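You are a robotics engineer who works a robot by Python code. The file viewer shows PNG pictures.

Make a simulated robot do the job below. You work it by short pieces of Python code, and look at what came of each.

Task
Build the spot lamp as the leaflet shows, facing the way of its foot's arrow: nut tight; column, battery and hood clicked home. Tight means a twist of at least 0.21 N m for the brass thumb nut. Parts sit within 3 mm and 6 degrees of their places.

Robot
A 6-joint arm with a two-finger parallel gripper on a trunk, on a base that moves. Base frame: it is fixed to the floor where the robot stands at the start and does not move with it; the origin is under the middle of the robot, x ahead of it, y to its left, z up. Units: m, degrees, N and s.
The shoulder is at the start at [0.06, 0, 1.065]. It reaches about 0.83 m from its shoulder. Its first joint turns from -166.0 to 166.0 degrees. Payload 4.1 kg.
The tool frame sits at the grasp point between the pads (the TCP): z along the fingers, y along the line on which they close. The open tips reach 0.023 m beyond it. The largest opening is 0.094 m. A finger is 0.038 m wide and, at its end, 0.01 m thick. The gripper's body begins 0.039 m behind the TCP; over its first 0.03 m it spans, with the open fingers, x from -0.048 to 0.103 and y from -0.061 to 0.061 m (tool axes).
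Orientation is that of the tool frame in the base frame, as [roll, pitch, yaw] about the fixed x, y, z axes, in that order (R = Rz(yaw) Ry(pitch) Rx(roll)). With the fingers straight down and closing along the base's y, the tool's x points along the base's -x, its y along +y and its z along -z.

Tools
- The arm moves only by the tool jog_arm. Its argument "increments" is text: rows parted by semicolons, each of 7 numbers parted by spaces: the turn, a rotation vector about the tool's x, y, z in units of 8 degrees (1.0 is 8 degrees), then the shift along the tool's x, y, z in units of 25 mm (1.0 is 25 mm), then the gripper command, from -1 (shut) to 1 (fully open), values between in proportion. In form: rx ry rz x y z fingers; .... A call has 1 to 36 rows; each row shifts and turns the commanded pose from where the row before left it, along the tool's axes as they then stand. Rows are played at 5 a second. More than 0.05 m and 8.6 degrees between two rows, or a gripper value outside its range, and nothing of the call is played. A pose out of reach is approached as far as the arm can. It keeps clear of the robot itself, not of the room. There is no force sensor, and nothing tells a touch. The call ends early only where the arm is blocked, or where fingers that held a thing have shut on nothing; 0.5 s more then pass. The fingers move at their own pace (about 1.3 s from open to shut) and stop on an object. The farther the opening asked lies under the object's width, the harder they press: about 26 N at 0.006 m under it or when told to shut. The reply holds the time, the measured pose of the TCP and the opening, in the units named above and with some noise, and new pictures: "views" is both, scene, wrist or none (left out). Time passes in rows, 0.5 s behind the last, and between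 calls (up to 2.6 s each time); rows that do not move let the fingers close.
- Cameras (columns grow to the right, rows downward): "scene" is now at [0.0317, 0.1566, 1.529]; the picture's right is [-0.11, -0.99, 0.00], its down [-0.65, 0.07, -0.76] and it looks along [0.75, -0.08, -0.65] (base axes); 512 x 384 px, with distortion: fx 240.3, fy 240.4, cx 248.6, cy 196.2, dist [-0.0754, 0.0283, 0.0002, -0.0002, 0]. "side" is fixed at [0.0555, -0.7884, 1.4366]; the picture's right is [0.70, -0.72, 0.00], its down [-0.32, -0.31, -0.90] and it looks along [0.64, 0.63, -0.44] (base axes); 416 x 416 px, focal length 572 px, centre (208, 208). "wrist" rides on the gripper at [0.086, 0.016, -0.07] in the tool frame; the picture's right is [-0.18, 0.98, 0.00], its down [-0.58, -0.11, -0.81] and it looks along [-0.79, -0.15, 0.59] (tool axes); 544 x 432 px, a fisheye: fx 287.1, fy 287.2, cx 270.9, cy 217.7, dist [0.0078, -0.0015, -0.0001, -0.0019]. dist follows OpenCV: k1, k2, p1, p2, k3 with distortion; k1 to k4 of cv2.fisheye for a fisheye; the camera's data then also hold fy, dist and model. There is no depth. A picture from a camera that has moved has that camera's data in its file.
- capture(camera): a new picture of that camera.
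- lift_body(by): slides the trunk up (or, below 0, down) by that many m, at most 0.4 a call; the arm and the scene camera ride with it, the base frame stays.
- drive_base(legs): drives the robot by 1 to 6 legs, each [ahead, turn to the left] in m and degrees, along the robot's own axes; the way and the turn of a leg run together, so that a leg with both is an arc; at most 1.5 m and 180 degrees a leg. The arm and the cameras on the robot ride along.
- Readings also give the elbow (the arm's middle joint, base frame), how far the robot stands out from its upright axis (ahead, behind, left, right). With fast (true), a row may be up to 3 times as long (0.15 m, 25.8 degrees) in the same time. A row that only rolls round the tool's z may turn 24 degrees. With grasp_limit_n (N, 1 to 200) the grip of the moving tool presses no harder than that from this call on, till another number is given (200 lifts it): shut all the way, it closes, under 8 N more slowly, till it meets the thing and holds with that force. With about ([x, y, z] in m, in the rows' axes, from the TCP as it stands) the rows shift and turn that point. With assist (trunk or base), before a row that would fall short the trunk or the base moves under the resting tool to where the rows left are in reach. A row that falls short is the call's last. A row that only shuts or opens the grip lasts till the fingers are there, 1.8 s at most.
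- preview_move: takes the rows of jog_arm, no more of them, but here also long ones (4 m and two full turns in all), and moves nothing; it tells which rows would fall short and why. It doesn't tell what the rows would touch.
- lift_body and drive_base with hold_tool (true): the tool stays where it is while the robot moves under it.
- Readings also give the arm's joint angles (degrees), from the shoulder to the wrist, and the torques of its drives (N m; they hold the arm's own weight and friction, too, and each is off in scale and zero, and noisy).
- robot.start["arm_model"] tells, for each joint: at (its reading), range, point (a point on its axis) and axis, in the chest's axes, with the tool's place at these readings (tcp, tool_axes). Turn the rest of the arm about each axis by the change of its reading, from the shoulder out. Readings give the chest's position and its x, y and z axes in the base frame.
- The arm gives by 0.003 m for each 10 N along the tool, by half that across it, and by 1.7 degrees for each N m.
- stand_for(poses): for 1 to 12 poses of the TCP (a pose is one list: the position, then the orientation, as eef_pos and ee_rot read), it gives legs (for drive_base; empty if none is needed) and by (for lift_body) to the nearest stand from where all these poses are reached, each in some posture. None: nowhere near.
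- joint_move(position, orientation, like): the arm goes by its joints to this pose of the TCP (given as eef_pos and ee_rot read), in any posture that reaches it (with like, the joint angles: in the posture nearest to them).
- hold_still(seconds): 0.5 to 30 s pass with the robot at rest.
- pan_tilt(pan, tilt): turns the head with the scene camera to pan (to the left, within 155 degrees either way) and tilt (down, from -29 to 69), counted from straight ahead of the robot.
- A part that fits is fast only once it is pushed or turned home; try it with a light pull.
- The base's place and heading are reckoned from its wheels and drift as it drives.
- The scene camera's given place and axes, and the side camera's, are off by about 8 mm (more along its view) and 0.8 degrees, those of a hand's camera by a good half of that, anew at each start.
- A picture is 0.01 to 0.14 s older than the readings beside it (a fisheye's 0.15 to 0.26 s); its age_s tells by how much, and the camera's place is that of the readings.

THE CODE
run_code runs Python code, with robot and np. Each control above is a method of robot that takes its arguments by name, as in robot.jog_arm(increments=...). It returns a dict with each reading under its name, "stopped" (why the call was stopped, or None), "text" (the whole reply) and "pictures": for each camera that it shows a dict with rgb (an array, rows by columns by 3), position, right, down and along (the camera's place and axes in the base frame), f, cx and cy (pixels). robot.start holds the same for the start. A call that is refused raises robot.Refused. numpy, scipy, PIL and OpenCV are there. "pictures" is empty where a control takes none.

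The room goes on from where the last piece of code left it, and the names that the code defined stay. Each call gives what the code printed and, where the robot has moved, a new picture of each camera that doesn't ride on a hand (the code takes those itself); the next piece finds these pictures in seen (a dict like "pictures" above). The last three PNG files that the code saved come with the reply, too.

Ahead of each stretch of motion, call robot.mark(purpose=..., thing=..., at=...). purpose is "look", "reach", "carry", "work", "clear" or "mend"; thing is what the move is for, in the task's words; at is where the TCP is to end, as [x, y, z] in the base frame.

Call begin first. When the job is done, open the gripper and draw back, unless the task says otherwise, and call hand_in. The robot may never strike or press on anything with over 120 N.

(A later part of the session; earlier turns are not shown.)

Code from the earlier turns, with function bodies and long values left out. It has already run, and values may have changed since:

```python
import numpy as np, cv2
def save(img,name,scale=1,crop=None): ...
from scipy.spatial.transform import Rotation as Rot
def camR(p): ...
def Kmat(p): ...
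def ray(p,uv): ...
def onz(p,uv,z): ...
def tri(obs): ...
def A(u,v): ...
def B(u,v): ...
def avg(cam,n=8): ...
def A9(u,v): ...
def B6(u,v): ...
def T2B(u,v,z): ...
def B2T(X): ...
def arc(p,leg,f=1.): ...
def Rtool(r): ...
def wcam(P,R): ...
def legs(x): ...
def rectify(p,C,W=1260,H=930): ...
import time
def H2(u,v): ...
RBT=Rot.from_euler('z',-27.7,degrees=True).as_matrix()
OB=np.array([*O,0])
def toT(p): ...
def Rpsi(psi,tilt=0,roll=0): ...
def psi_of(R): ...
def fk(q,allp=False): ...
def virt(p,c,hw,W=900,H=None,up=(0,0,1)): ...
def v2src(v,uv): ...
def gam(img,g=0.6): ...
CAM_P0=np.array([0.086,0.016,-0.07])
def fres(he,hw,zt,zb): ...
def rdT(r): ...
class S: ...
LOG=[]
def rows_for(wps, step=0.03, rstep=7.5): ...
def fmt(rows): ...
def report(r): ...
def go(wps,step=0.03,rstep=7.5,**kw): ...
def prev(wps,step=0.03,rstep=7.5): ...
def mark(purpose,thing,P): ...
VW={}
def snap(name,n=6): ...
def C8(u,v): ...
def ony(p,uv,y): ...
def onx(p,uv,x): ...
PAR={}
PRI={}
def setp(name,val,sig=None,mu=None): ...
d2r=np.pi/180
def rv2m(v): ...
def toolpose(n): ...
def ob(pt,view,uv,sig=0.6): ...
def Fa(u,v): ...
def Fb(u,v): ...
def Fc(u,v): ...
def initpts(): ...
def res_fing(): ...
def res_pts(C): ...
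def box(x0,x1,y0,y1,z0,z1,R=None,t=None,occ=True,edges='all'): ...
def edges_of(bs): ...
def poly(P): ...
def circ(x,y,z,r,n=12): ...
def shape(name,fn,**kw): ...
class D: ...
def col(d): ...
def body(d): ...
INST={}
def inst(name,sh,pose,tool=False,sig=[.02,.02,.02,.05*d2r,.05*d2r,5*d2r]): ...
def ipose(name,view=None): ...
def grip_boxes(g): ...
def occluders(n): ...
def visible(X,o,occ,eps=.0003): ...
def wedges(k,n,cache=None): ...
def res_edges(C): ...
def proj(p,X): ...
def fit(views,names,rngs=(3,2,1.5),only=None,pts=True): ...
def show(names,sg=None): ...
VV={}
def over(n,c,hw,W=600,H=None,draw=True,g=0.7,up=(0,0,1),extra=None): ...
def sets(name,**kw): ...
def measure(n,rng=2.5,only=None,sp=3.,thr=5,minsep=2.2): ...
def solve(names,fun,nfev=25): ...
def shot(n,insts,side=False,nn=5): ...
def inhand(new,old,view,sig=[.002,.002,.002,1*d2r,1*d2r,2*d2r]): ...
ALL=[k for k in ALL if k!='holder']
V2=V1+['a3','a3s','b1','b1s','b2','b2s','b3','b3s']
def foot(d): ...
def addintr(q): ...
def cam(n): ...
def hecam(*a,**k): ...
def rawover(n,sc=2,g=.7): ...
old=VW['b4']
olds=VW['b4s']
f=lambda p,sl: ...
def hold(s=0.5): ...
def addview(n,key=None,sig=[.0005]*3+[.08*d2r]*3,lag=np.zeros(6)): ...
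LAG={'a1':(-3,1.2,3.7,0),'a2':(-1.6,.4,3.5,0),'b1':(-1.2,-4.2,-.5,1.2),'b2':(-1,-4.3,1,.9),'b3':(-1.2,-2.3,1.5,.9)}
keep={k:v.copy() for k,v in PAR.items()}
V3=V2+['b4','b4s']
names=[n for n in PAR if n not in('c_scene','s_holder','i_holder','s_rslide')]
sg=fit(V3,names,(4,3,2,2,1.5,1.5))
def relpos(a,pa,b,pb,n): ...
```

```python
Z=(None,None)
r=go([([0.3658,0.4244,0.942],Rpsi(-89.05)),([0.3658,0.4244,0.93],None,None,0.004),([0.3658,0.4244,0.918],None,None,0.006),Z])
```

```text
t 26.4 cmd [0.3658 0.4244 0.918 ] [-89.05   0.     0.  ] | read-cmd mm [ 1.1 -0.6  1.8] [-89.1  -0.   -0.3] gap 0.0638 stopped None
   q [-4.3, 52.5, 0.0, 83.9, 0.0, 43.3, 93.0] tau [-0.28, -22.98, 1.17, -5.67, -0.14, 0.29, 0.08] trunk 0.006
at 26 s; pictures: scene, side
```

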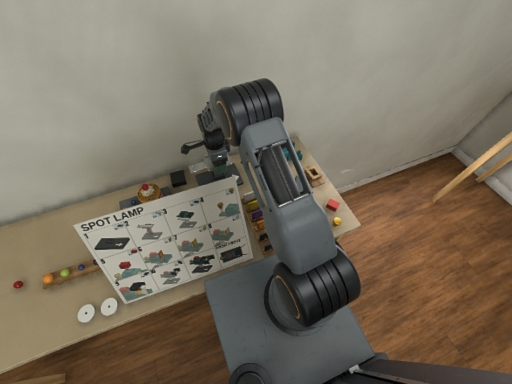

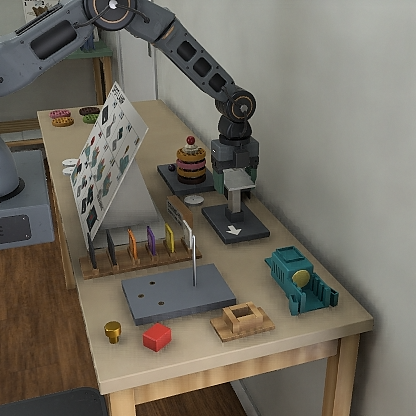

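```python
mark('work','column',[0.3658,0.4244,0.911])
r=go([([0.3656,0.4244,0.903],None,None,0.003),Z])
shot('b5',ALL,True); VW['b5s']['inst']=['colH','foot']
save(np.hstack([over('b5s',[.369,.427,.87],.07,600,600,g=.5),over('b5',S.P+[0.01,.02,0],.055,600,600)]),'a.png')
```

```text
t 27.9 cmd [0.3656 0.4244 0.903 ] [-89.05   0.     0.  ] | read-cmd mm [ 2.5 -0.3  8.1] [-89.    0.1  -0.1] gap 0.0639 stopped None
   q [-4.3, 54.1, 0.0, 82.5, 0.1, 43.4, 92.9] tau [0.24, -13.52, 0.66, -1.83, -0.13, -0.52, -0.08] trunk 0.006
at 28 s; pictures: scene, side, a.png
```

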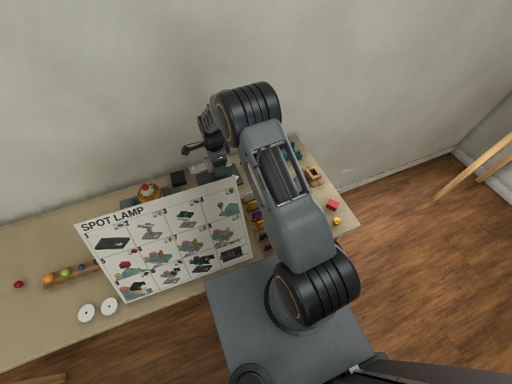

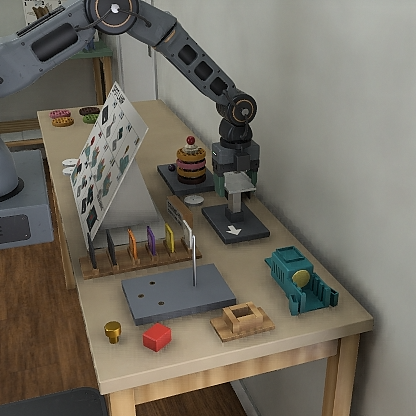

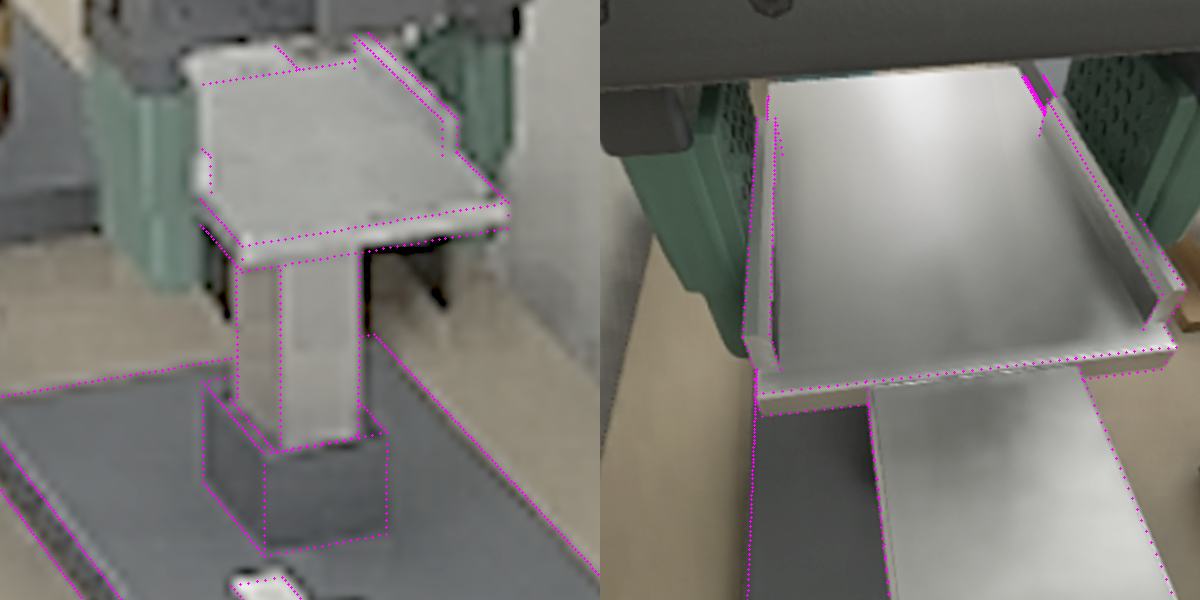

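```python
r=go([([0.3652,0.4244,0.899],None,None,0.003),Z])
r=go([([0.3660,0.4244,0.9145],None,None,0.005),Z,Z])
shot('b6',ALL,True); VW['b6s']['inst']=['colH','foot']
dif=lambda a,b:np.clip(128+3*(VW[a]['rgb'].astype(float)-VW[b]['rgb']),0,255).astype(np.uint8)
save(np.hstack([dif('b5','b6'),cv2.resize(dif('b5s','b6s')[150:258,185:293],None,fx=4,fy=4)]),'a.png')
```

```text
t 28.8 cmd [0.3652 0.4244 0.899 ] [-89.05   0.     0.  ] | read-cmd mm [ 2.8 -0.8 10.4] [-89.1  -0.1  -0.2] gap 0.0633 stopped None
   q [-4.4, 54.3, 0.0, 82.4, -0.1, 43.3, 93.2] tau [-0.65, -10.02, 0.99, 0.01, 0.09, -0.38, -0.1] trunk 0.006
t 30.2 cmd [0.366  0.4244 0.9145] [-89.05   0.     0.  ] | read-cmd mm [ 2.1 -1.   0.5] [-89.   -0.2  -0.1] gap 0.0636 stopped None
   q [-4.4, 53.4, 0.0, 83.0, -0.2, 43.5, 93.2] tau [-0.82, -22.78, 0.96, -6.39, 0.06, 0.07, 0.03] trunk 0.006
at 30 s; pictures: scene, side, a.png
```

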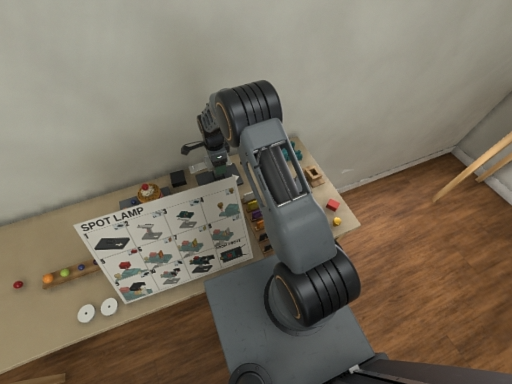

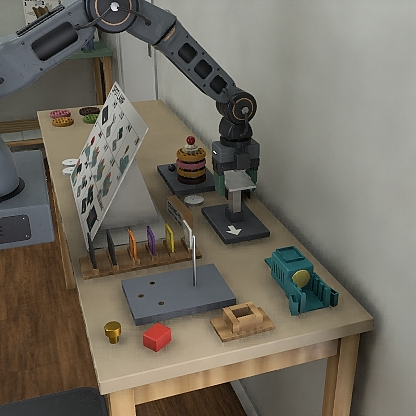

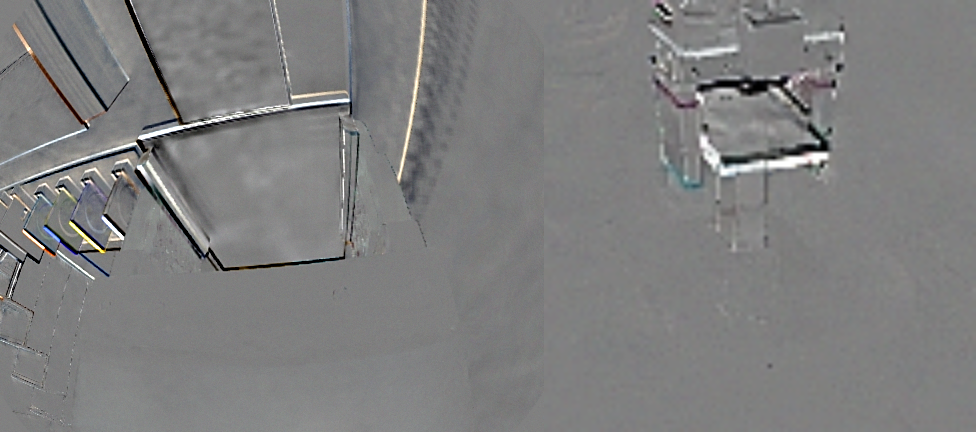

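```python
for n in ('b4','b5','b6'):
    k='colH'+n; INST[k]=('col',True); setp('i_'+k,PAR['i_colH'],[.002,.0002,.004,.1*d2r,2*d2r,.2*d2r])
    if n=='b6': PAR['i_'+k][2]+=.0017
    for m in (n,n+'s'): VW[m]['inst']=[k if x=='colH' else x for x in VW[m]['inst']]
    sg=fit([n,n+'s'],['i_'+k,'v_'+n],(5,3,2,1.5),pts=False); show(['i_'+k,'v_'+n],sg)
    relpos(k,[0,0,-D('col').L],'foot',[0,0,0],n)
```

```text
n 382 rms 0.49
i_colHb4 [-2.1 -0.2 -0.5] [ 0.18  0.36 -0.34] +-[0.  0.  0.1]
v_b4 [ 1.3 -0.8  0.7] [-0.09 -0.14 -0.01] +-[0.2 0.3 0.2]
offset mm [ 3.4  1.5 32.8] rot [ 0.3  -0.38 -0.45]
n 389 rms 0.68
i_colHb5 [-2.2 -0.2  0. ] [ 0.03  0.21 -0.28] +-[0.  0.  0.1]
v_b5 [3.4 0.6 7.4] [ 0.1  -0.25  0.23] +-[0.2 0.3 0.2]
offset mm [ 2.5  2.3 -1. ] rot [ 0.34 -0.33  0.15]
n 372 rms 0.54
i_colHb6 [-2.2 -0.2  1.7] [ 0.01  0.36 -0.17] +-[0.  0.  0.1]
v_b6 [ 2.4 -0.6  0.8] [-0.22 -0.12  0.12] +-[0.2 0.2 0.2]
offset mm [1.6 0.8 5.5] rot [ 0.18 -0.18  0.15]
at 30 s; pictures: none, as the robot has not moved
```

```python
mark('mend','column',[0.3668,0.4244,0.909])
def report(r):
    P,R=rdT(r); t=r['joint torques']
    print('t',r['t'],'cmd',S.P,psi_of(S.R).round(1),'| d',((P-S.P)*1000).round(1),'z %.4f'%P[2],psi_of(R).round(1),'gap',r['finger_gap'],'tau',t[0],t[1],t[3],t[5],t[6],r['stopped'] or '')
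X,Y=0.3667,0.4244
r=go([([X,Y,0.940],None,None,0.01),([X,Y,0.922],None,None,0.006),Z])
for z in (0.919,0.916,0.913,0.910,0.907,0.904,0.901): r=go([([X,Y,z],None)])
```

```text
t 32.0 cmd [0.3667 0.4244 0.922 ] [-89.   0.   0.] | d [2.4 0.2 0.2] z 0.9222 [-89.   -0.2  -0.1] gap 0.0636 tau -0.44 -22.69 -6.67 0.12 0.03 
t 32.5 cmd [0.3667 0.4244 0.919 ] [-89.   0.   0.] | d [ 1.2  0.3 -0.9] z 0.9181 [-89.   -0.2  -0.1] gap 0.0636 tau -0.36 -23.12 -6.44 -0.02 0.02 
t 33.1 cmd [0.3667 0.4244 0.916 ] [-89.   0.   0.] | d [ 2.  -1.4  1.1] z 0.9171 [-89.1  -0.1   0. ] gap 0.0636 tau -1.4 -23.29 -6.16 -0.09 0.01 
t 33.7 cmd [0.3667 0.4244 0.913 ] [-89.   0.   0.] | d [ 1.7 -0.3  0.4] z 0.9134 [-89.   -0.2   0. ] gap 0.0636 tau -0.61 -22.5 -6.59 -0.03 0.04 
t 34.2 cmd [0.3667 0.4244 0.91  ] [-89.   0.   0.] | d [ 2.6 -0.1  1.7] z 0.9117 [-89.   -0.2   0. ] gap 0.0636 tau -0.31 -22.06 -6.01 -0.02 0.02 
t 34.6 cmd [0.3667 0.4244 0.907 ] [-89.   0.   0.] | d [1.3 0.7 4.1] z 0.9111 [-89.   -0.1   0. ] gap 0.0636 tau -1.31 -20.92 -5.69 -0.7 0.16 
t 35.0 cmd [0.3667 0.4244 0.904 ] [-89.   0.   0.] | d [1.3 0.7 7.1] z 0.9111 [-89.   -0.1   0. ] gap 0.0636 tau -0.8 -16.31 -4.02 -0.58 -0.03 
t 35.6 cmd [0.3667 0.4244 0.901 ] [-89.   0.   0.] | d [ 1.3  0.7 10.1] z 0.9111 [-89.   -0.1   0. ] gap 0.0636 tau -0.58 -13.85 -3.9 -0.95 0.14
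at 36 s; pictures: scene, side
```

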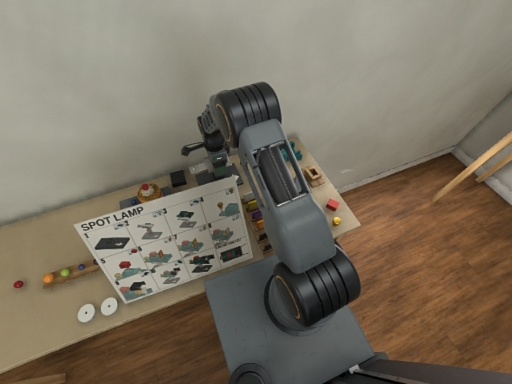

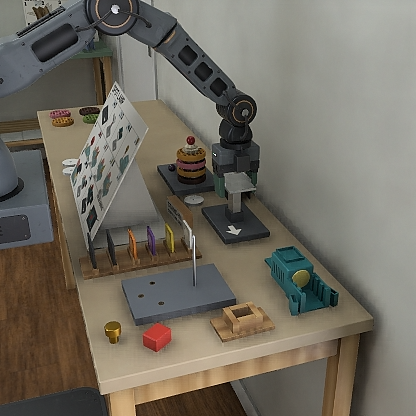

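```python
mark('work','column',[0.3668,0.4244,0.909])
r=go([([X,Y,0.8975],None),Z,Z])
def colz(n,z0):
    shot(n,ALL,True); k='colHx'; INST[k]=('col',True); setp('i_'+k,PAR.get('i_colHx',PAR['i_colHb6']),[.002,.0002,.004,.1*d2r,2*d2r,.2*d2r]); PAR['i_'+k][2]=z0
    VW[n]['inst']=[k if x=='colH' else x for x in ALL]; VW[n+'s']['inst']=[k,'foot']; PRI['v_'+n][1][:3]=.0015
    sg=fit([n,n+'s'],['i_'+k,'v_'+n],(6,4,3,2,1.5),pts=False); show(['i_'+k,'v_'+n],sg); relpos(k,[0,0,-D('col').L],'foot',[0,0,0],n); return toolpose(n)[0]
Pz=colz('b7',.003); print(Pz)
```

```text
t 36.3 cmd [0.3667 0.4244 0.8975] [-89.   0.   0.] | d [ 1.3  0.7 13.6] z 0.9111 [-89.   -0.1   0. ] gap 0.0636 tau -0.03 -11.56 -2.32 -1.61 0.0 
n 370 rms 0.59
i_colHx [-2.1 -0.2  1.5] [-0.11  0.65 -0.24] +-[0.  0.  0.1]
v_b7 [ 2.4  0.2 12.7] [-0.17 -0.04  0.18] +-[0.3 0.3 0.2]
offset mm [1.9 2.1 0.2] rot [0.51 0.02 0.14]
[0.3691 0.4246 0.9102]
at 36 s; pictures: scene, side
```

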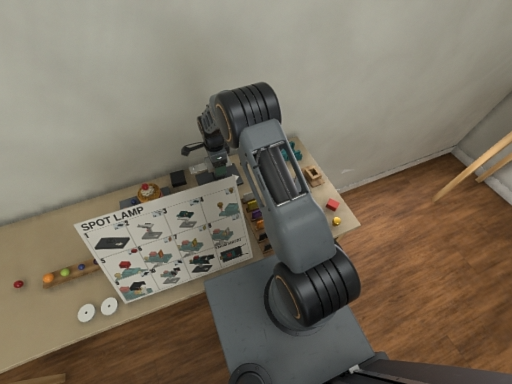

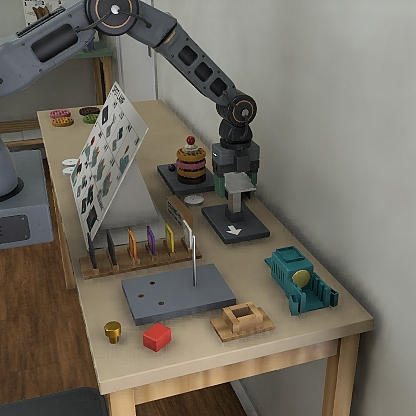

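```python
X=0.3678
r=go([([X,Y,0.9095],None,None,0.006),Z])
r=go([([X,Y,0.912],None),Z,Z])
Pz=colz('b8',.0015); print(Pz)
save(np.hstack([dif('b7','b8'),cv2.resize(dif('b7s','b8s')[150:258,185:293],None,fx=4,fy=4)]),'a.png')
```

```text
t 37.2 cmd [0.3678 0.4244 0.9095] [-89.   0.   0.] | d [0.2 0.7 1.6] z 0.9111 [-89.   -0.1   0. ] gap 0.0636 tau -0.07 -22.22 -6.92 -0.32 0.08 
t 37.9 cmd [0.3678 0.4244 0.912 ] [-89.   0.   0.] | d [ 0.2  0.7 -0.9] z 0.9111 [-89.   -0.1   0. ] gap 0.0636 tau -0.11 -26.78 -8.64 -0.48 0.07 
n 373 rms 0.56
i_colHx [-2.1 -0.2  1.5] [-0.19  0.64 -0.26] +-[0.  0.  0.1]
v_b8 [ 1.3  0.2 -1.8] [-0.17 -0.03  0.18] +-[0.3 0.3 0.2]
offset mm [1.8 2.  0.3] rot [0.5  0.12 0.12]
[0.3691 0.4246 0.9102]
at 38 s; pictures: scene, side, a.png
```

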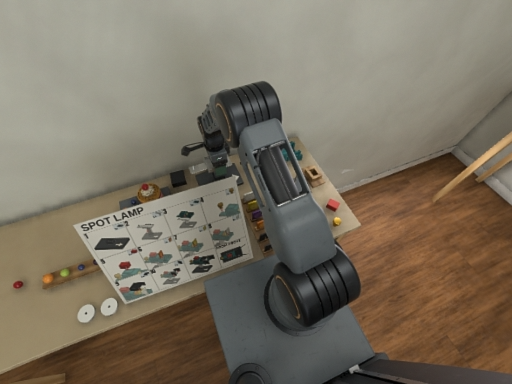

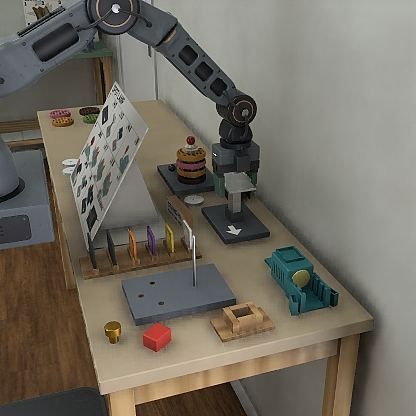

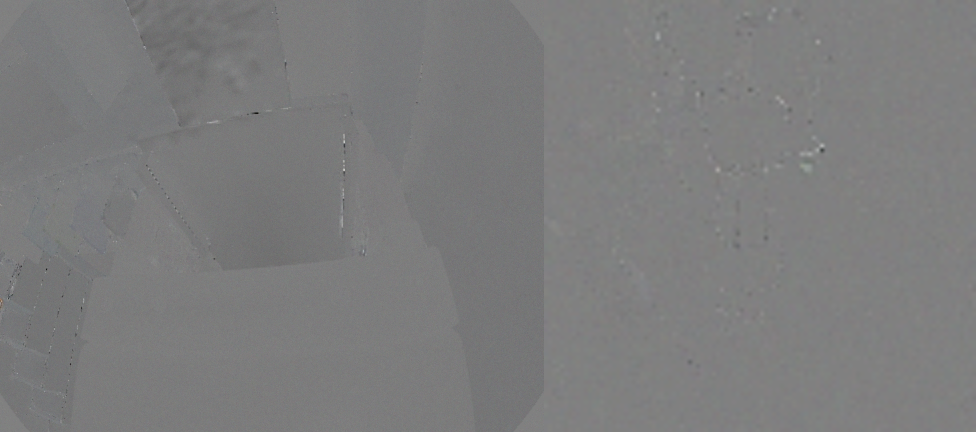

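```python
R_,t_=ipose('colHx','b8'); inst('col','col',[*t_,np.degrees(np.arctan2(R_[1,0],R_[0,0]))],sig=[.002]*3+[.3*d2r]*3); show(['i_col'])
ALL=['col' if k=='colH' else k for k in ALL]
mark('clear','column',[0.37,0.41,0.97])
r=go([([X,Y,0.9098],None),(None,None,0.086),([X,Y,0.95],None,None,0.02),([0.371,0.405,0.972],None,None,0.02),Z,Z])
shot('c1',ALL,True)
for n,z in (('a0',.9029),('a1',.9029),('w2',.9029)): pass
Rc_,tc_=ipose('col0'); st=np.array([[-.085,0,0],[-.085,0,.016]])@Rc_.T+tc_
save(np.hstack([over(n,st.mean(0),.022,300,400,extra=st,g=1.3) for n in ('a0','a1','w2','side')]),'b.png')
save(rawover('c1',2)[:620],'a.png')
```

```text
i_col [368.9 426.7 911.7] [  0.     0.   -89.13] 
t 40.4 cmd [0.371 0.405 0.972] [-89.   0.   0.] | d [ 0.9 -0.   0.9] z 0.9729 [-89.   -0.1   0. ] gap 0.0856 tau -0.44 -21.67 -6.57 0.08 0.06
at 40 s; pictures: scene, side, b.png, a.png
```

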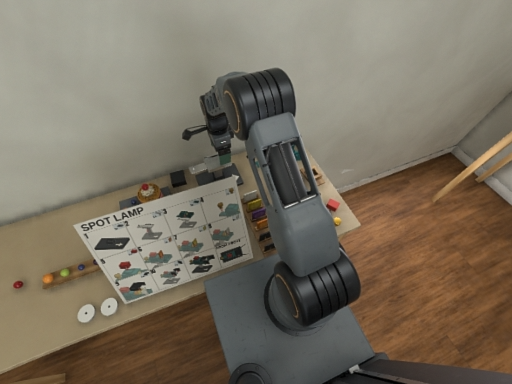

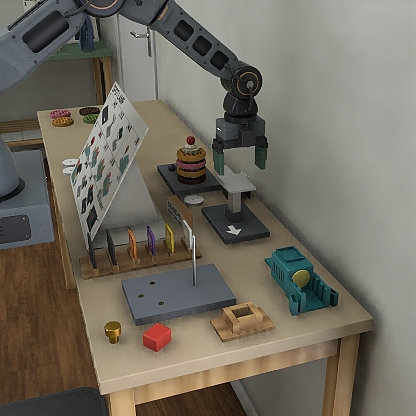

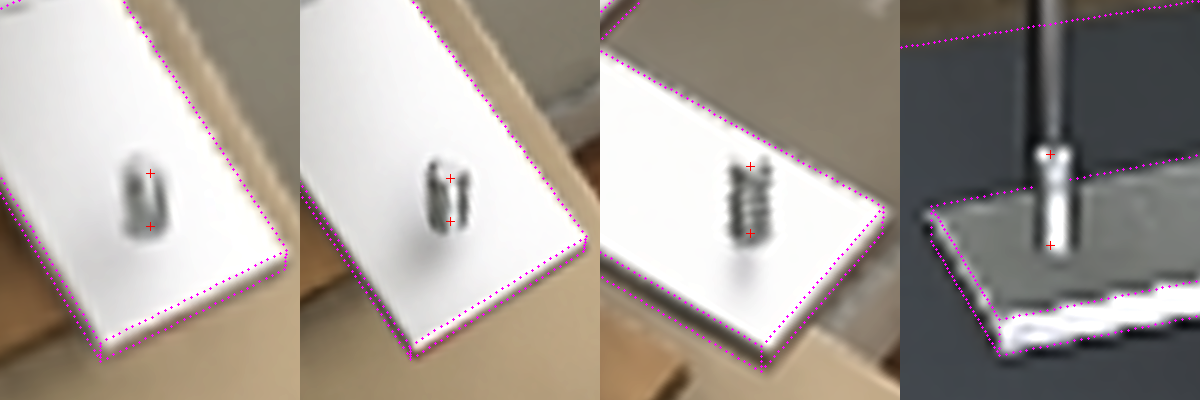

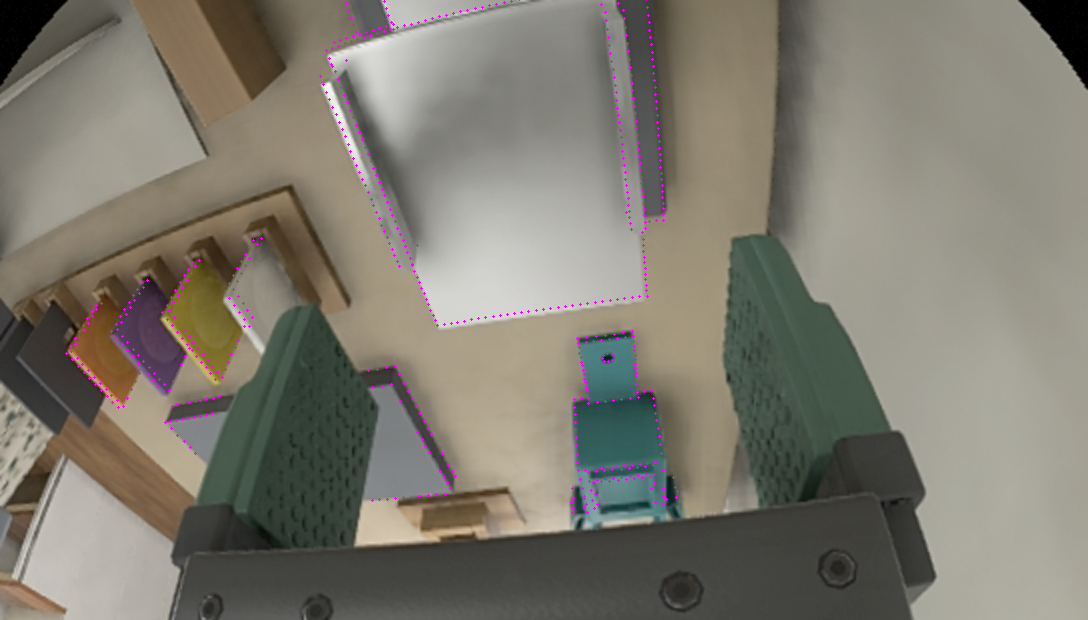

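```python
sets('col',xs=-84.3,sh=17)
mark('reach','lamp housing',[0.39,0.181,0.837])
r=go([([0.378,0.31,0.968],None,0.08),([0.387,0.21,0.945],None),([0.39,0.185,0.92],None,None,0.02),Z,Z],step=0.035)
shot('c2',ALL,True)
save(rawover('c2',2)[:620],'a.png')
save(over('c2',[.39,.125,.84],.065,1000,800,g=.5),'b.png')
```

```text
t 42.5 cmd [0.39  0.185 0.92 ] [-89.   0.   0.] | d [ 1.6 -0.7  0.2] z 0.9202 [-89.   -0.1   0. ] gap 0.0797 tau -0.07 -23.98 -6.48 -0.1 -0.02
at 43 s; pictures: scene, side, a.png, b.png
```

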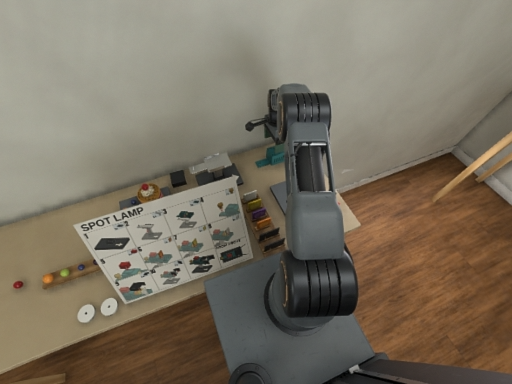

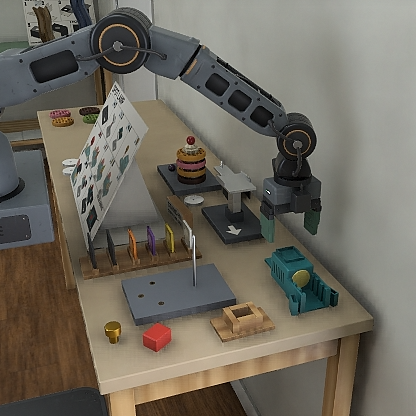

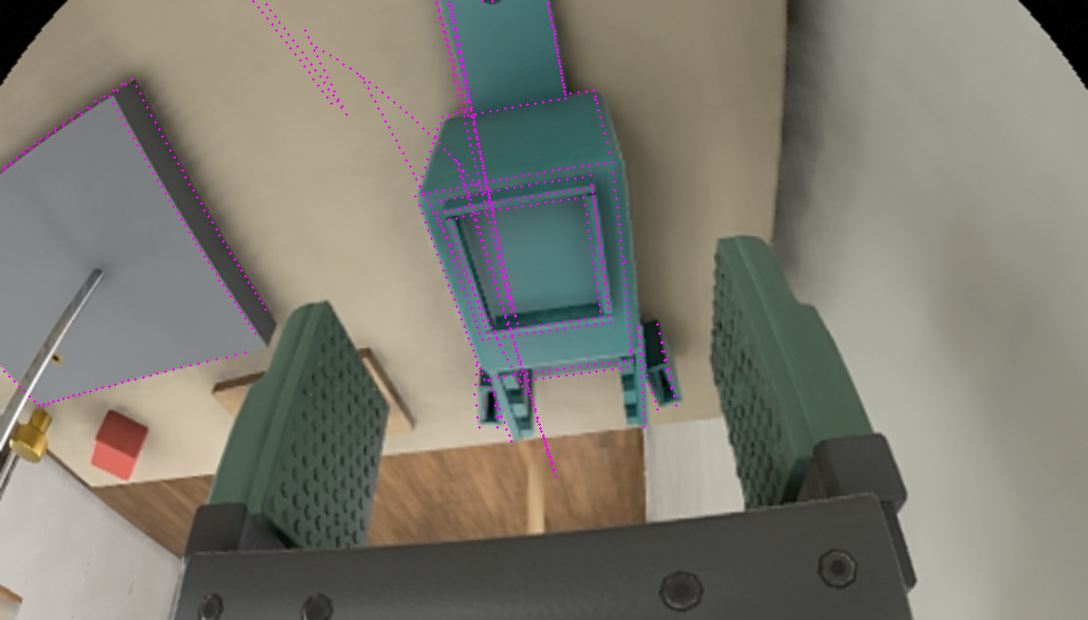

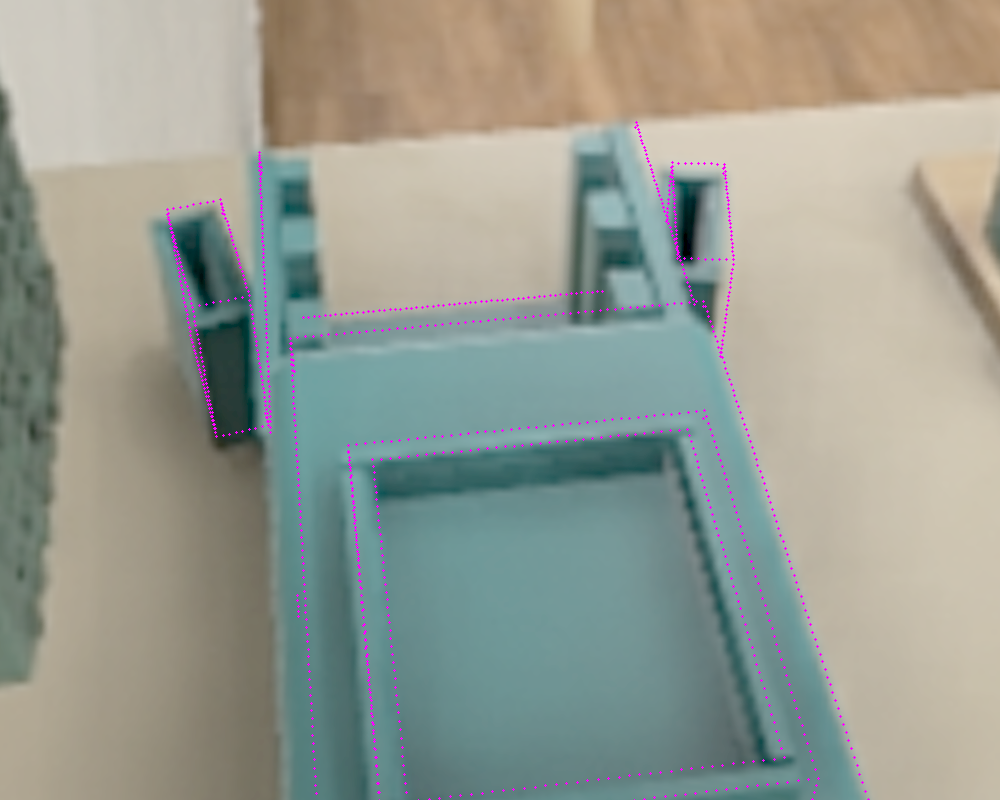

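```python
_proj2=proj
def proj(p,X):
    uv=_proj2(p,X)
    if p.get('model')=='fisheye':
        d=np.atleast_2d(np.array(X,float))-p['position']; bad=(d@p['along'])<0.1*np.linalg.norm(d,axis=1)
        if bad.any():
            c=d[bad]@camR(p); uv[bad]=np.array([p['cx'],p['cy']])+430*c[:,:2]/np.linalg.norm(c[:,:2],axis=1)[:,None]
    return uv
for n in ('c1s','c2s'): VW[n]['inst']=['col']
sets('body',hw=(27,1),hh=(52,1),bl=(22.5,1),bw=(21.5,1),bx=(-12.5,2))
V4=V3+['c1','c1s','c2','c2s']
for m in ('b4','b4s'): VW[m]['inst']=['colH' if x.startswith('colH') else x for x in VW[m]['inst']]
def allnames(views,skip=()):
    s=set(['he','fing','intr','c_side'])|{k for k in PAR if k[:2]=='p_'}
    for n in views:
        if 'Pc' in VW[n]: s.add('v_'+VW[n].get('at',n))
        for k in VW[n]['inst']: s|={'i_'+k,'s_'+INST[k][0]}
    return sorted((s|{'s_slide'})-{'s_holder','i_holder','s_rslide'}-set(skip))
names=allnames(V4); t0=time.time()
sg=fit(V4,names,(4,3,2,1.5,1.5)); print(time.time()-t0)
show(['he','fing','intr','v_c1','v_c2','v_b4','i_col','i_foot','i_body0','s_body','s_col','i_orange0'],sg)
def ortho(n,k,o,ex,ey,xr,yr,ppm=10,g=.5,grid=5):
    R,t=ipose(k,n); xs=np.arange(xr[0]*ppm,xr[1]*ppm)/ppm; ys=np.arange(yr[1]*ppm,yr[0]*ppm,-1)/ppm
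    a,b=np.meshgrid(xs,ys); X=(np.array(o)+a[...,None]*np.array(ex)+b[...,None]*np.array(ey))/1000
    uv=proj(cam(n),X.reshape(-1,3)@R.T+t).reshape(*a.shape,2).astype(np.float32)
    img=np.ascontiguousarray(gam(cv2.remap(VW[n]['rgb'],uv[...,0],uv[...,1],cv2.INTER_CUBIC),g))
    for x in range(int(np.ceil(xr[0]/grid))*grid,xr[1],grid):
        for y in range(int(np.ceil(yr[0]/grid))*grid,yr[1],grid):
            cv2.circle(img,(int((x-xr[0])*ppm),int((yr[1]-y)*ppm)),1,(255,0,0) if x%(2*grid)==0 and y%(2*grid)==0 else (255,255,0),-1)
        if x%(2*grid)==0: cv2.putText(img,str(x),(int((x-xr[0])*ppm)-8,12),0,.4,(255,0,0))
    for y in range(int(np.ceil(yr[0]/grid/2))*grid*2,yr[1],2*grid): cv2.putText(img,str(y),(2,int((yr[1]-y)*ppm)+4),0,.4,(255,0,0))
    return img
save(np.vstack([np.hstack([ortho(n,'body0',[0,21,0],[1,0,0],[0,0,1],(30,105),(5,48),8) for n in pr]) for pr in (('a1','a2'),('a0','w2'))]),'a.png')
save(np.hstack([ortho('c2','body0',[0,0,z],[0,-1,0],[1,0,0],(-50,50),(50,110),6) for z in (38,28)]),'b.png')
```

```text
n 4975 rms 0.55
35.59085178375244
he [-1.6  0.8  2. ] [-0.61 -0.16 -0.35] +-[0.3 0.1 0.4]
fing [ 18.6  23.  -28. ]
intr [ 0.2  0.2 -0.1 -0.2]
v_c1 [0.5 0.2 1.2] [-0.06 -0.07  0.13] +-[0.3 0.3 0.3]
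v_c2 [1.3 0.  0.5] [-0.12  0.13  0.03] +-[0.3 0.3 0.3]
v_b4 [ 1.6 -1.2  0.2] [-0.08 -0.08 -0.06] +-[0.3 0.4 0.3]
i_col [368.2 425.5 911.7] [ -0.1    0.09 -89.14] +-[0.3 0.4 0.5]
i_foot [367.2 425.7 816.1] [ -0.06  -0.03 -89.27] +-[0.4 0.4 0.6]
i_body0 [390.  162.2 799.7] [  0.09   0.06 -89.02] +-[0.3 0.3 0.6]
s_body hx=36.7 hw=27.1 hh=52.1 xt=-93.0 tw=16.0 tt=4.2 xs=-78.0 sr=3.4 xf=95.8 wo=30.2 wi=26.0 ft=3.9 wh=38.0 bx=-14.6 bl=22.5 bw=20.0 bh=6.6 bt=2.6 dl=13.3 dw=5.5 dh=25.8 da=15.0 dx=85.5 dy=38.5
s_col xr=-39.8 xf=49.7 w=31.9 t=5.2 r0=-35.3 r1=19.4 ri=28.3 rh=8.8 xt=-98.4 tw=15.9 px=14.4 py=9.8 L=94.6 xs=-84.3 sh=17.0
i_orange0 [111.6 345.1 862.7] [-0.01  0.01 91.22] +-[0.4 0.4 0.5]
at 43 s; pictures: a.png, b.png
```

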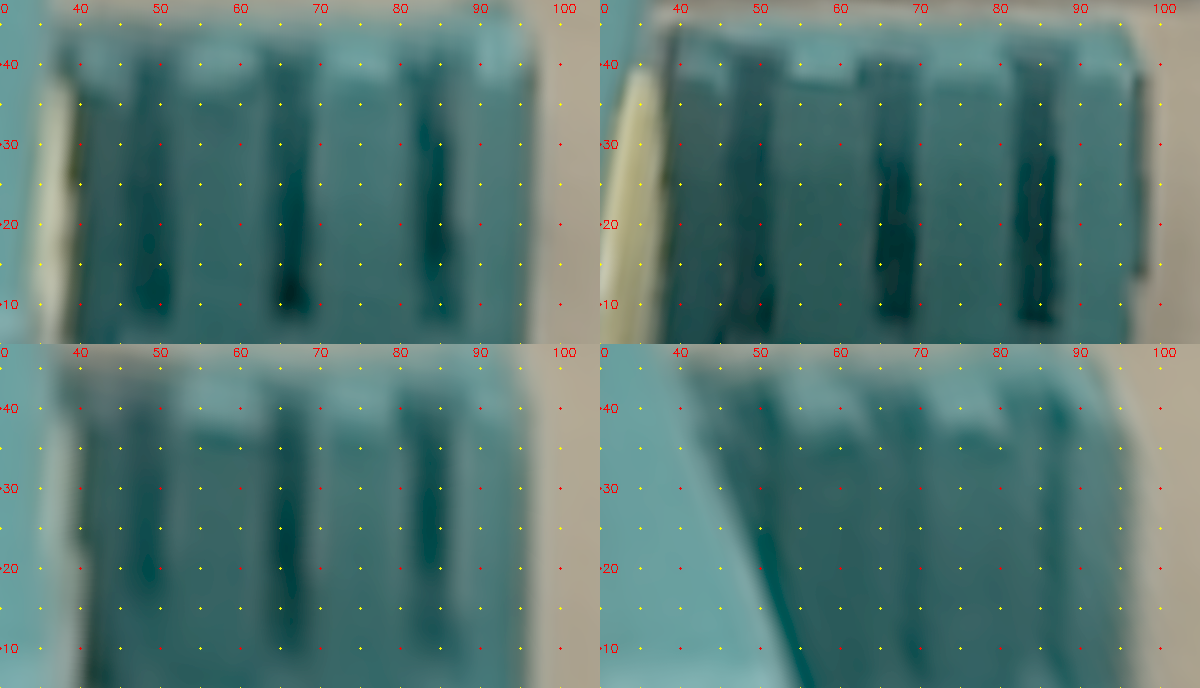

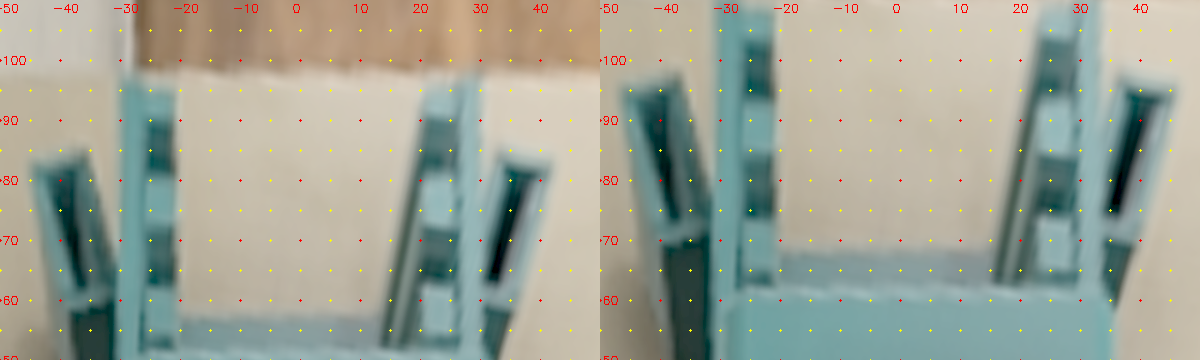

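```python
r=go([([0.3884,0.1802,0.885],Rpsi(-89.0),0.074,0.02),([0.3884,0.1802,0.836],None,None,0.017),(None,None,0.0)])
inhand('bodyH','body0','c2'); ALL=['bodyH' if k=='body0' else k for k in ALL]
shot('c3',ALL,True)
inhand('bodyH','body0','c3',sig=[.002,.0003,.002,.1*d2r,1*d2r,.2*d2r]); show(['i_bodyH'])
save(rawover('c3',2)[:620],'a.png')
```

```text
t 45.1 cmd [0.3884 0.1802 0.836 ] [-89.   0.   0.] | d [ 1.6 -1.4  0.9] z 0.8369 [-89.1  -0.1   0. ] gap 0.0557 tau -0.53 -24.8 -6.26 0.08 -0.06 
i_bodyH [ 16.6  -0.2 -37.2] [0.09 0.12 0.04]
at 45 s; pictures: scene, side, a.png
```

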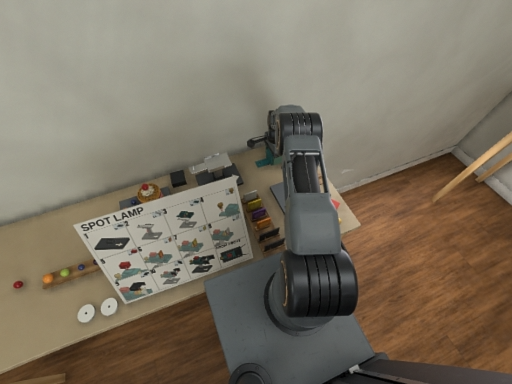

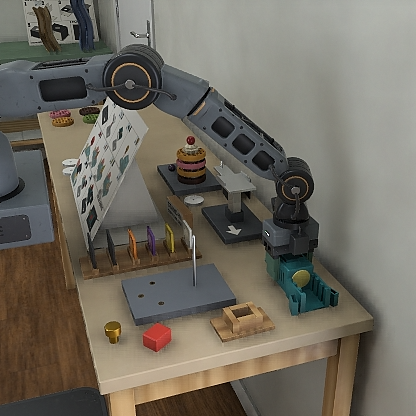

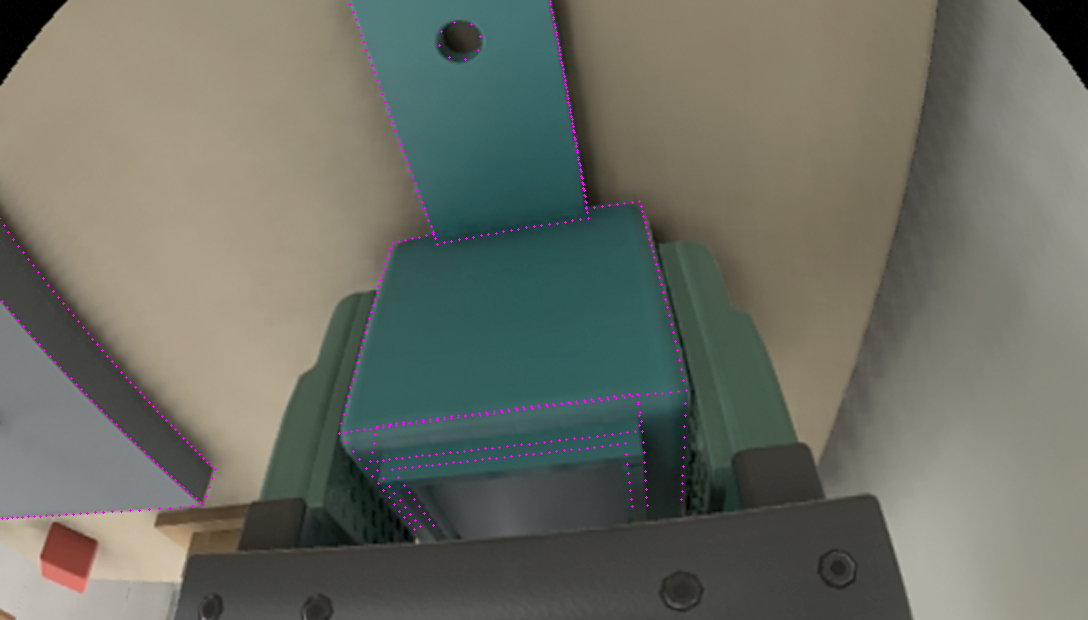

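```python
mark('carry','lamp housing',[0.3678,0.4484,0.948])
c=hecam(PAR['he'],[.391,.452,.975],Rpsi(-89)); print(proj(c,[[.3669,.5098,.929],[.3669,.5098,.912]])*2)
r=go([([0.3884,0.1802,0.85],None,None,0.014),([0.3884,0.195,0.91],None),([0.389,0.245,0.965],None),([0.389,0.30,0.98],None),([0.39,0.42,0.978],None),([0.39,0.452,0.975],None,None,0.017),Z,Z])
shot('c4',ALL,True)
save(rawover('c4',2)[:620],'a.png')
save(np.hstack([over('c4',[.375,.50,.925],.03,600,600),over('c4s',[.38,.42,.95],.09,600,600)]),'b.png')
```

```text
[[359.6047  67.6453]
 [378.5822  45.4391]]
t 48.8 cmd [0.39  0.452 0.975] [-89.   0.   0.] | d [ 1.3 -2.1  1.4] z 0.9764 [-88.9   0.1   0. ] gap 0.0557 tau -0.79 -24.69 -7.09 -0.04 -0.01
at 49 s; pictures: scene, side, a.png, b.png
```

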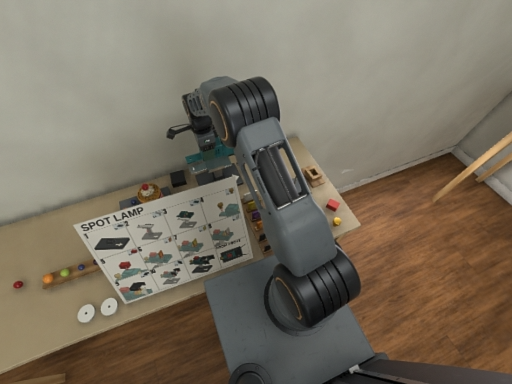

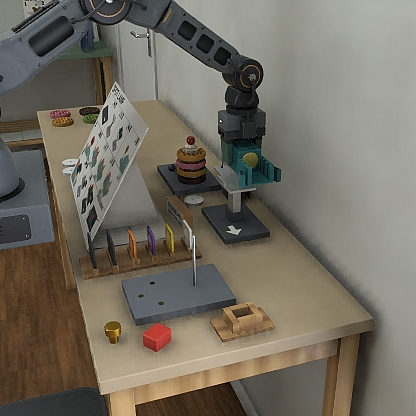

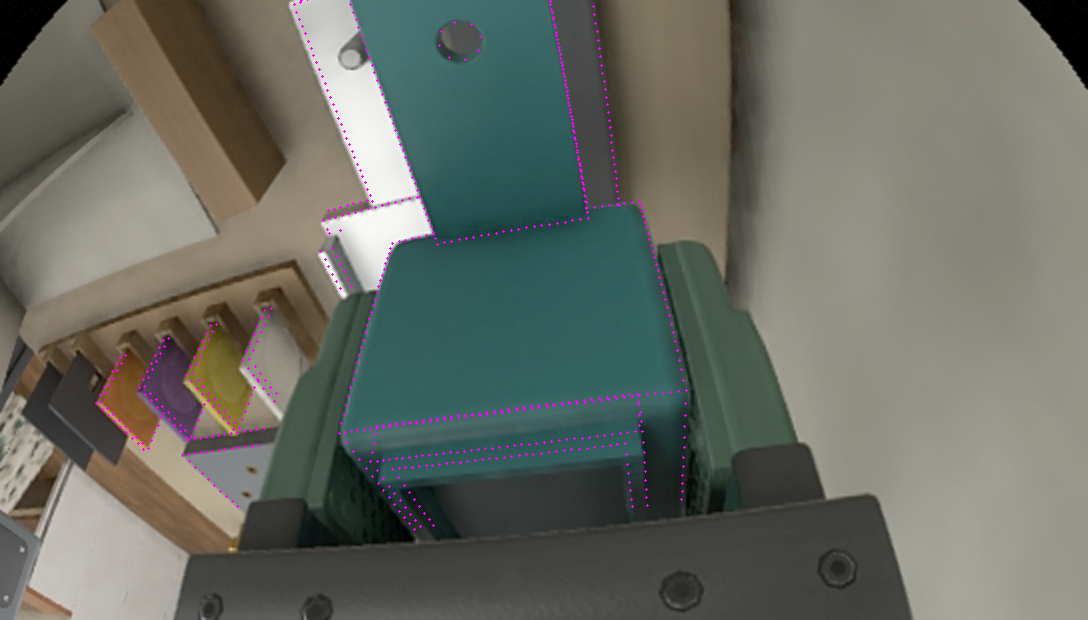

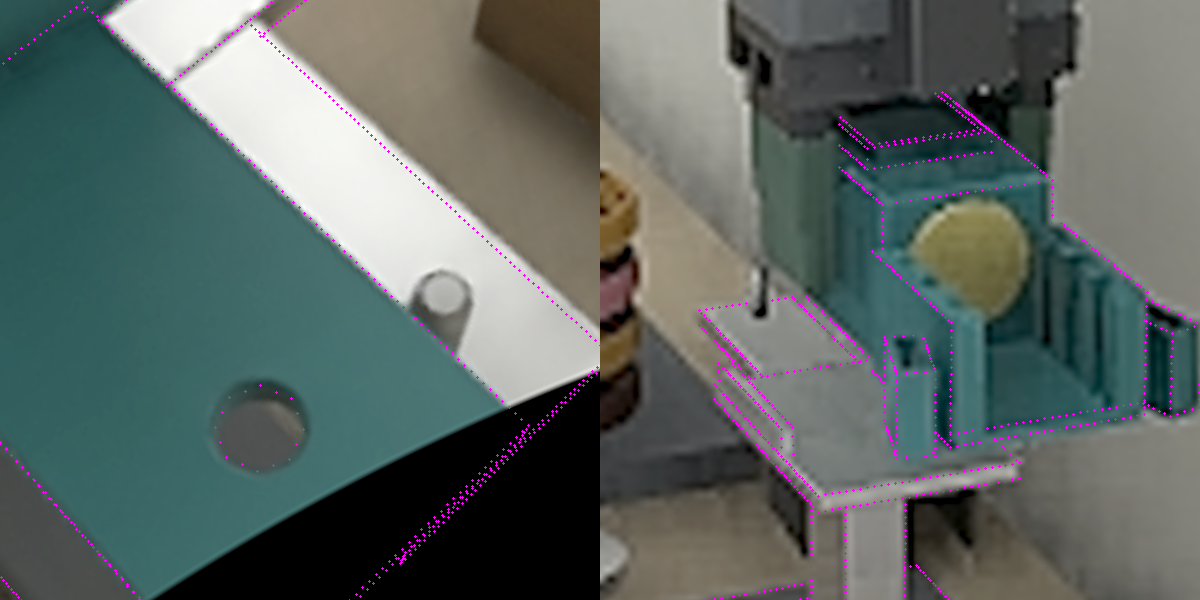

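```python
Rb,tb=ipose('bodyH','c4'); zh=(Rb@[-.078,0,.0045]+tb)[2]
hole=onz(VV['c4'],(260,426),zh); stud=onz(VV['c4'],(442,293),.929); print(hole,stud,stud-hole, onz(VV['c4'],(442,293),.931))
d=stud-hole
X,Y=S.P[0]+d[0],S.P[1]+d[1]-.0005
r=go([([X,Y,0.970],Rpsi(-89.1),None,0.012),Z,Z])
shot('c5',ALL,True)
Rb,tb=ipose('bodyH','c5'); h=Rb@[-.078,0,.0045]+tb; print(h)
save(np.hstack([over('c5',h,.015,600,600,up=(0,-1,0),extra=[h,[h[0],h[1],.929]]),over('c5s',[.37,.40,.94],.07,600,600)]),'b.png')
```

```text
[0.3898 0.5114 0.9439] [0.3654 0.5099 0.929 ] [-0.0244 -0.0015 -0.0149] [0.3661 0.5103 0.931 ]
t 49.9 cmd [0.3656 0.45   0.97  ] [-89.1   0.    0. ] | d [ 1.5 -0.   0.5] z 0.9705 [-88.9  -0.    0. ] gap 0.0557 tau -0.86 -22.42 -7.17 0.15 0.0 
[0.3657 0.5114 0.938 ]
at 50 s; pictures: scene, side, b.png
```

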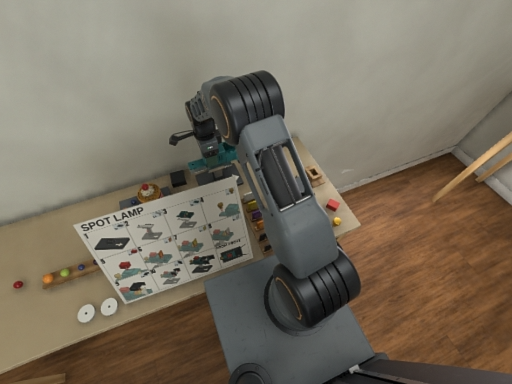

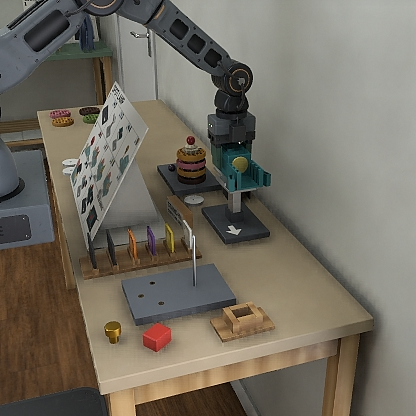

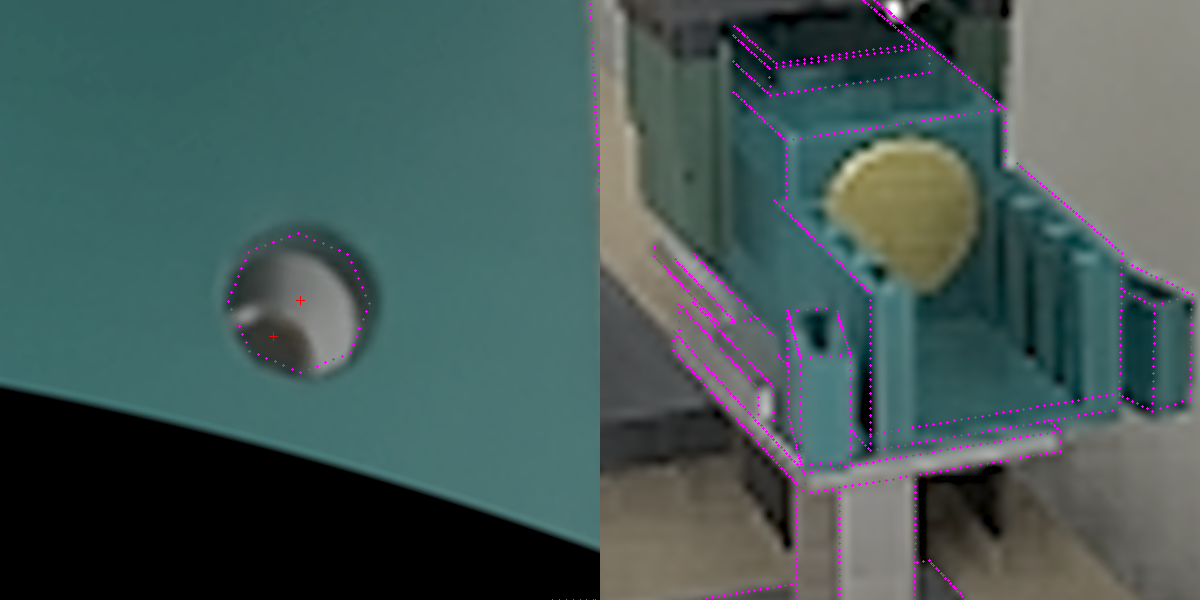

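```python
Y+=.0009
r=go([([X,Y,0.967],None),([X,Y,0.958],None,None,0.003),([X,Y,0.9465],None,None,0.004),Z,Z])
shot('c6',ALL,True)
Rb,tb=ipose('bodyH','c6'); h=Rb@[-.078,0,.0045]+tb; print(h,tb)
save(np.hstack([over('c6',h+[0,-.02,0],.04,600,600,up=(0,-1,0)),over('c6s',[.37,.40,.93],.07,600,600)]),'b.png')
```

```text
t 51.8 cmd [0.3656 0.4509 0.9465] [-89.1   0.    0. ] | d [ 2.  -1.2  3.2] z 0.9497 [-89.1  -0.1   0. ] gap 0.0557 tau -0.74 -19.25 -5.32 -0.08 0.04 
[0.3663 0.5111 0.9171] [0.3676 0.4331 0.9125]
at 52 s; pictures: scene, side, b.png
```

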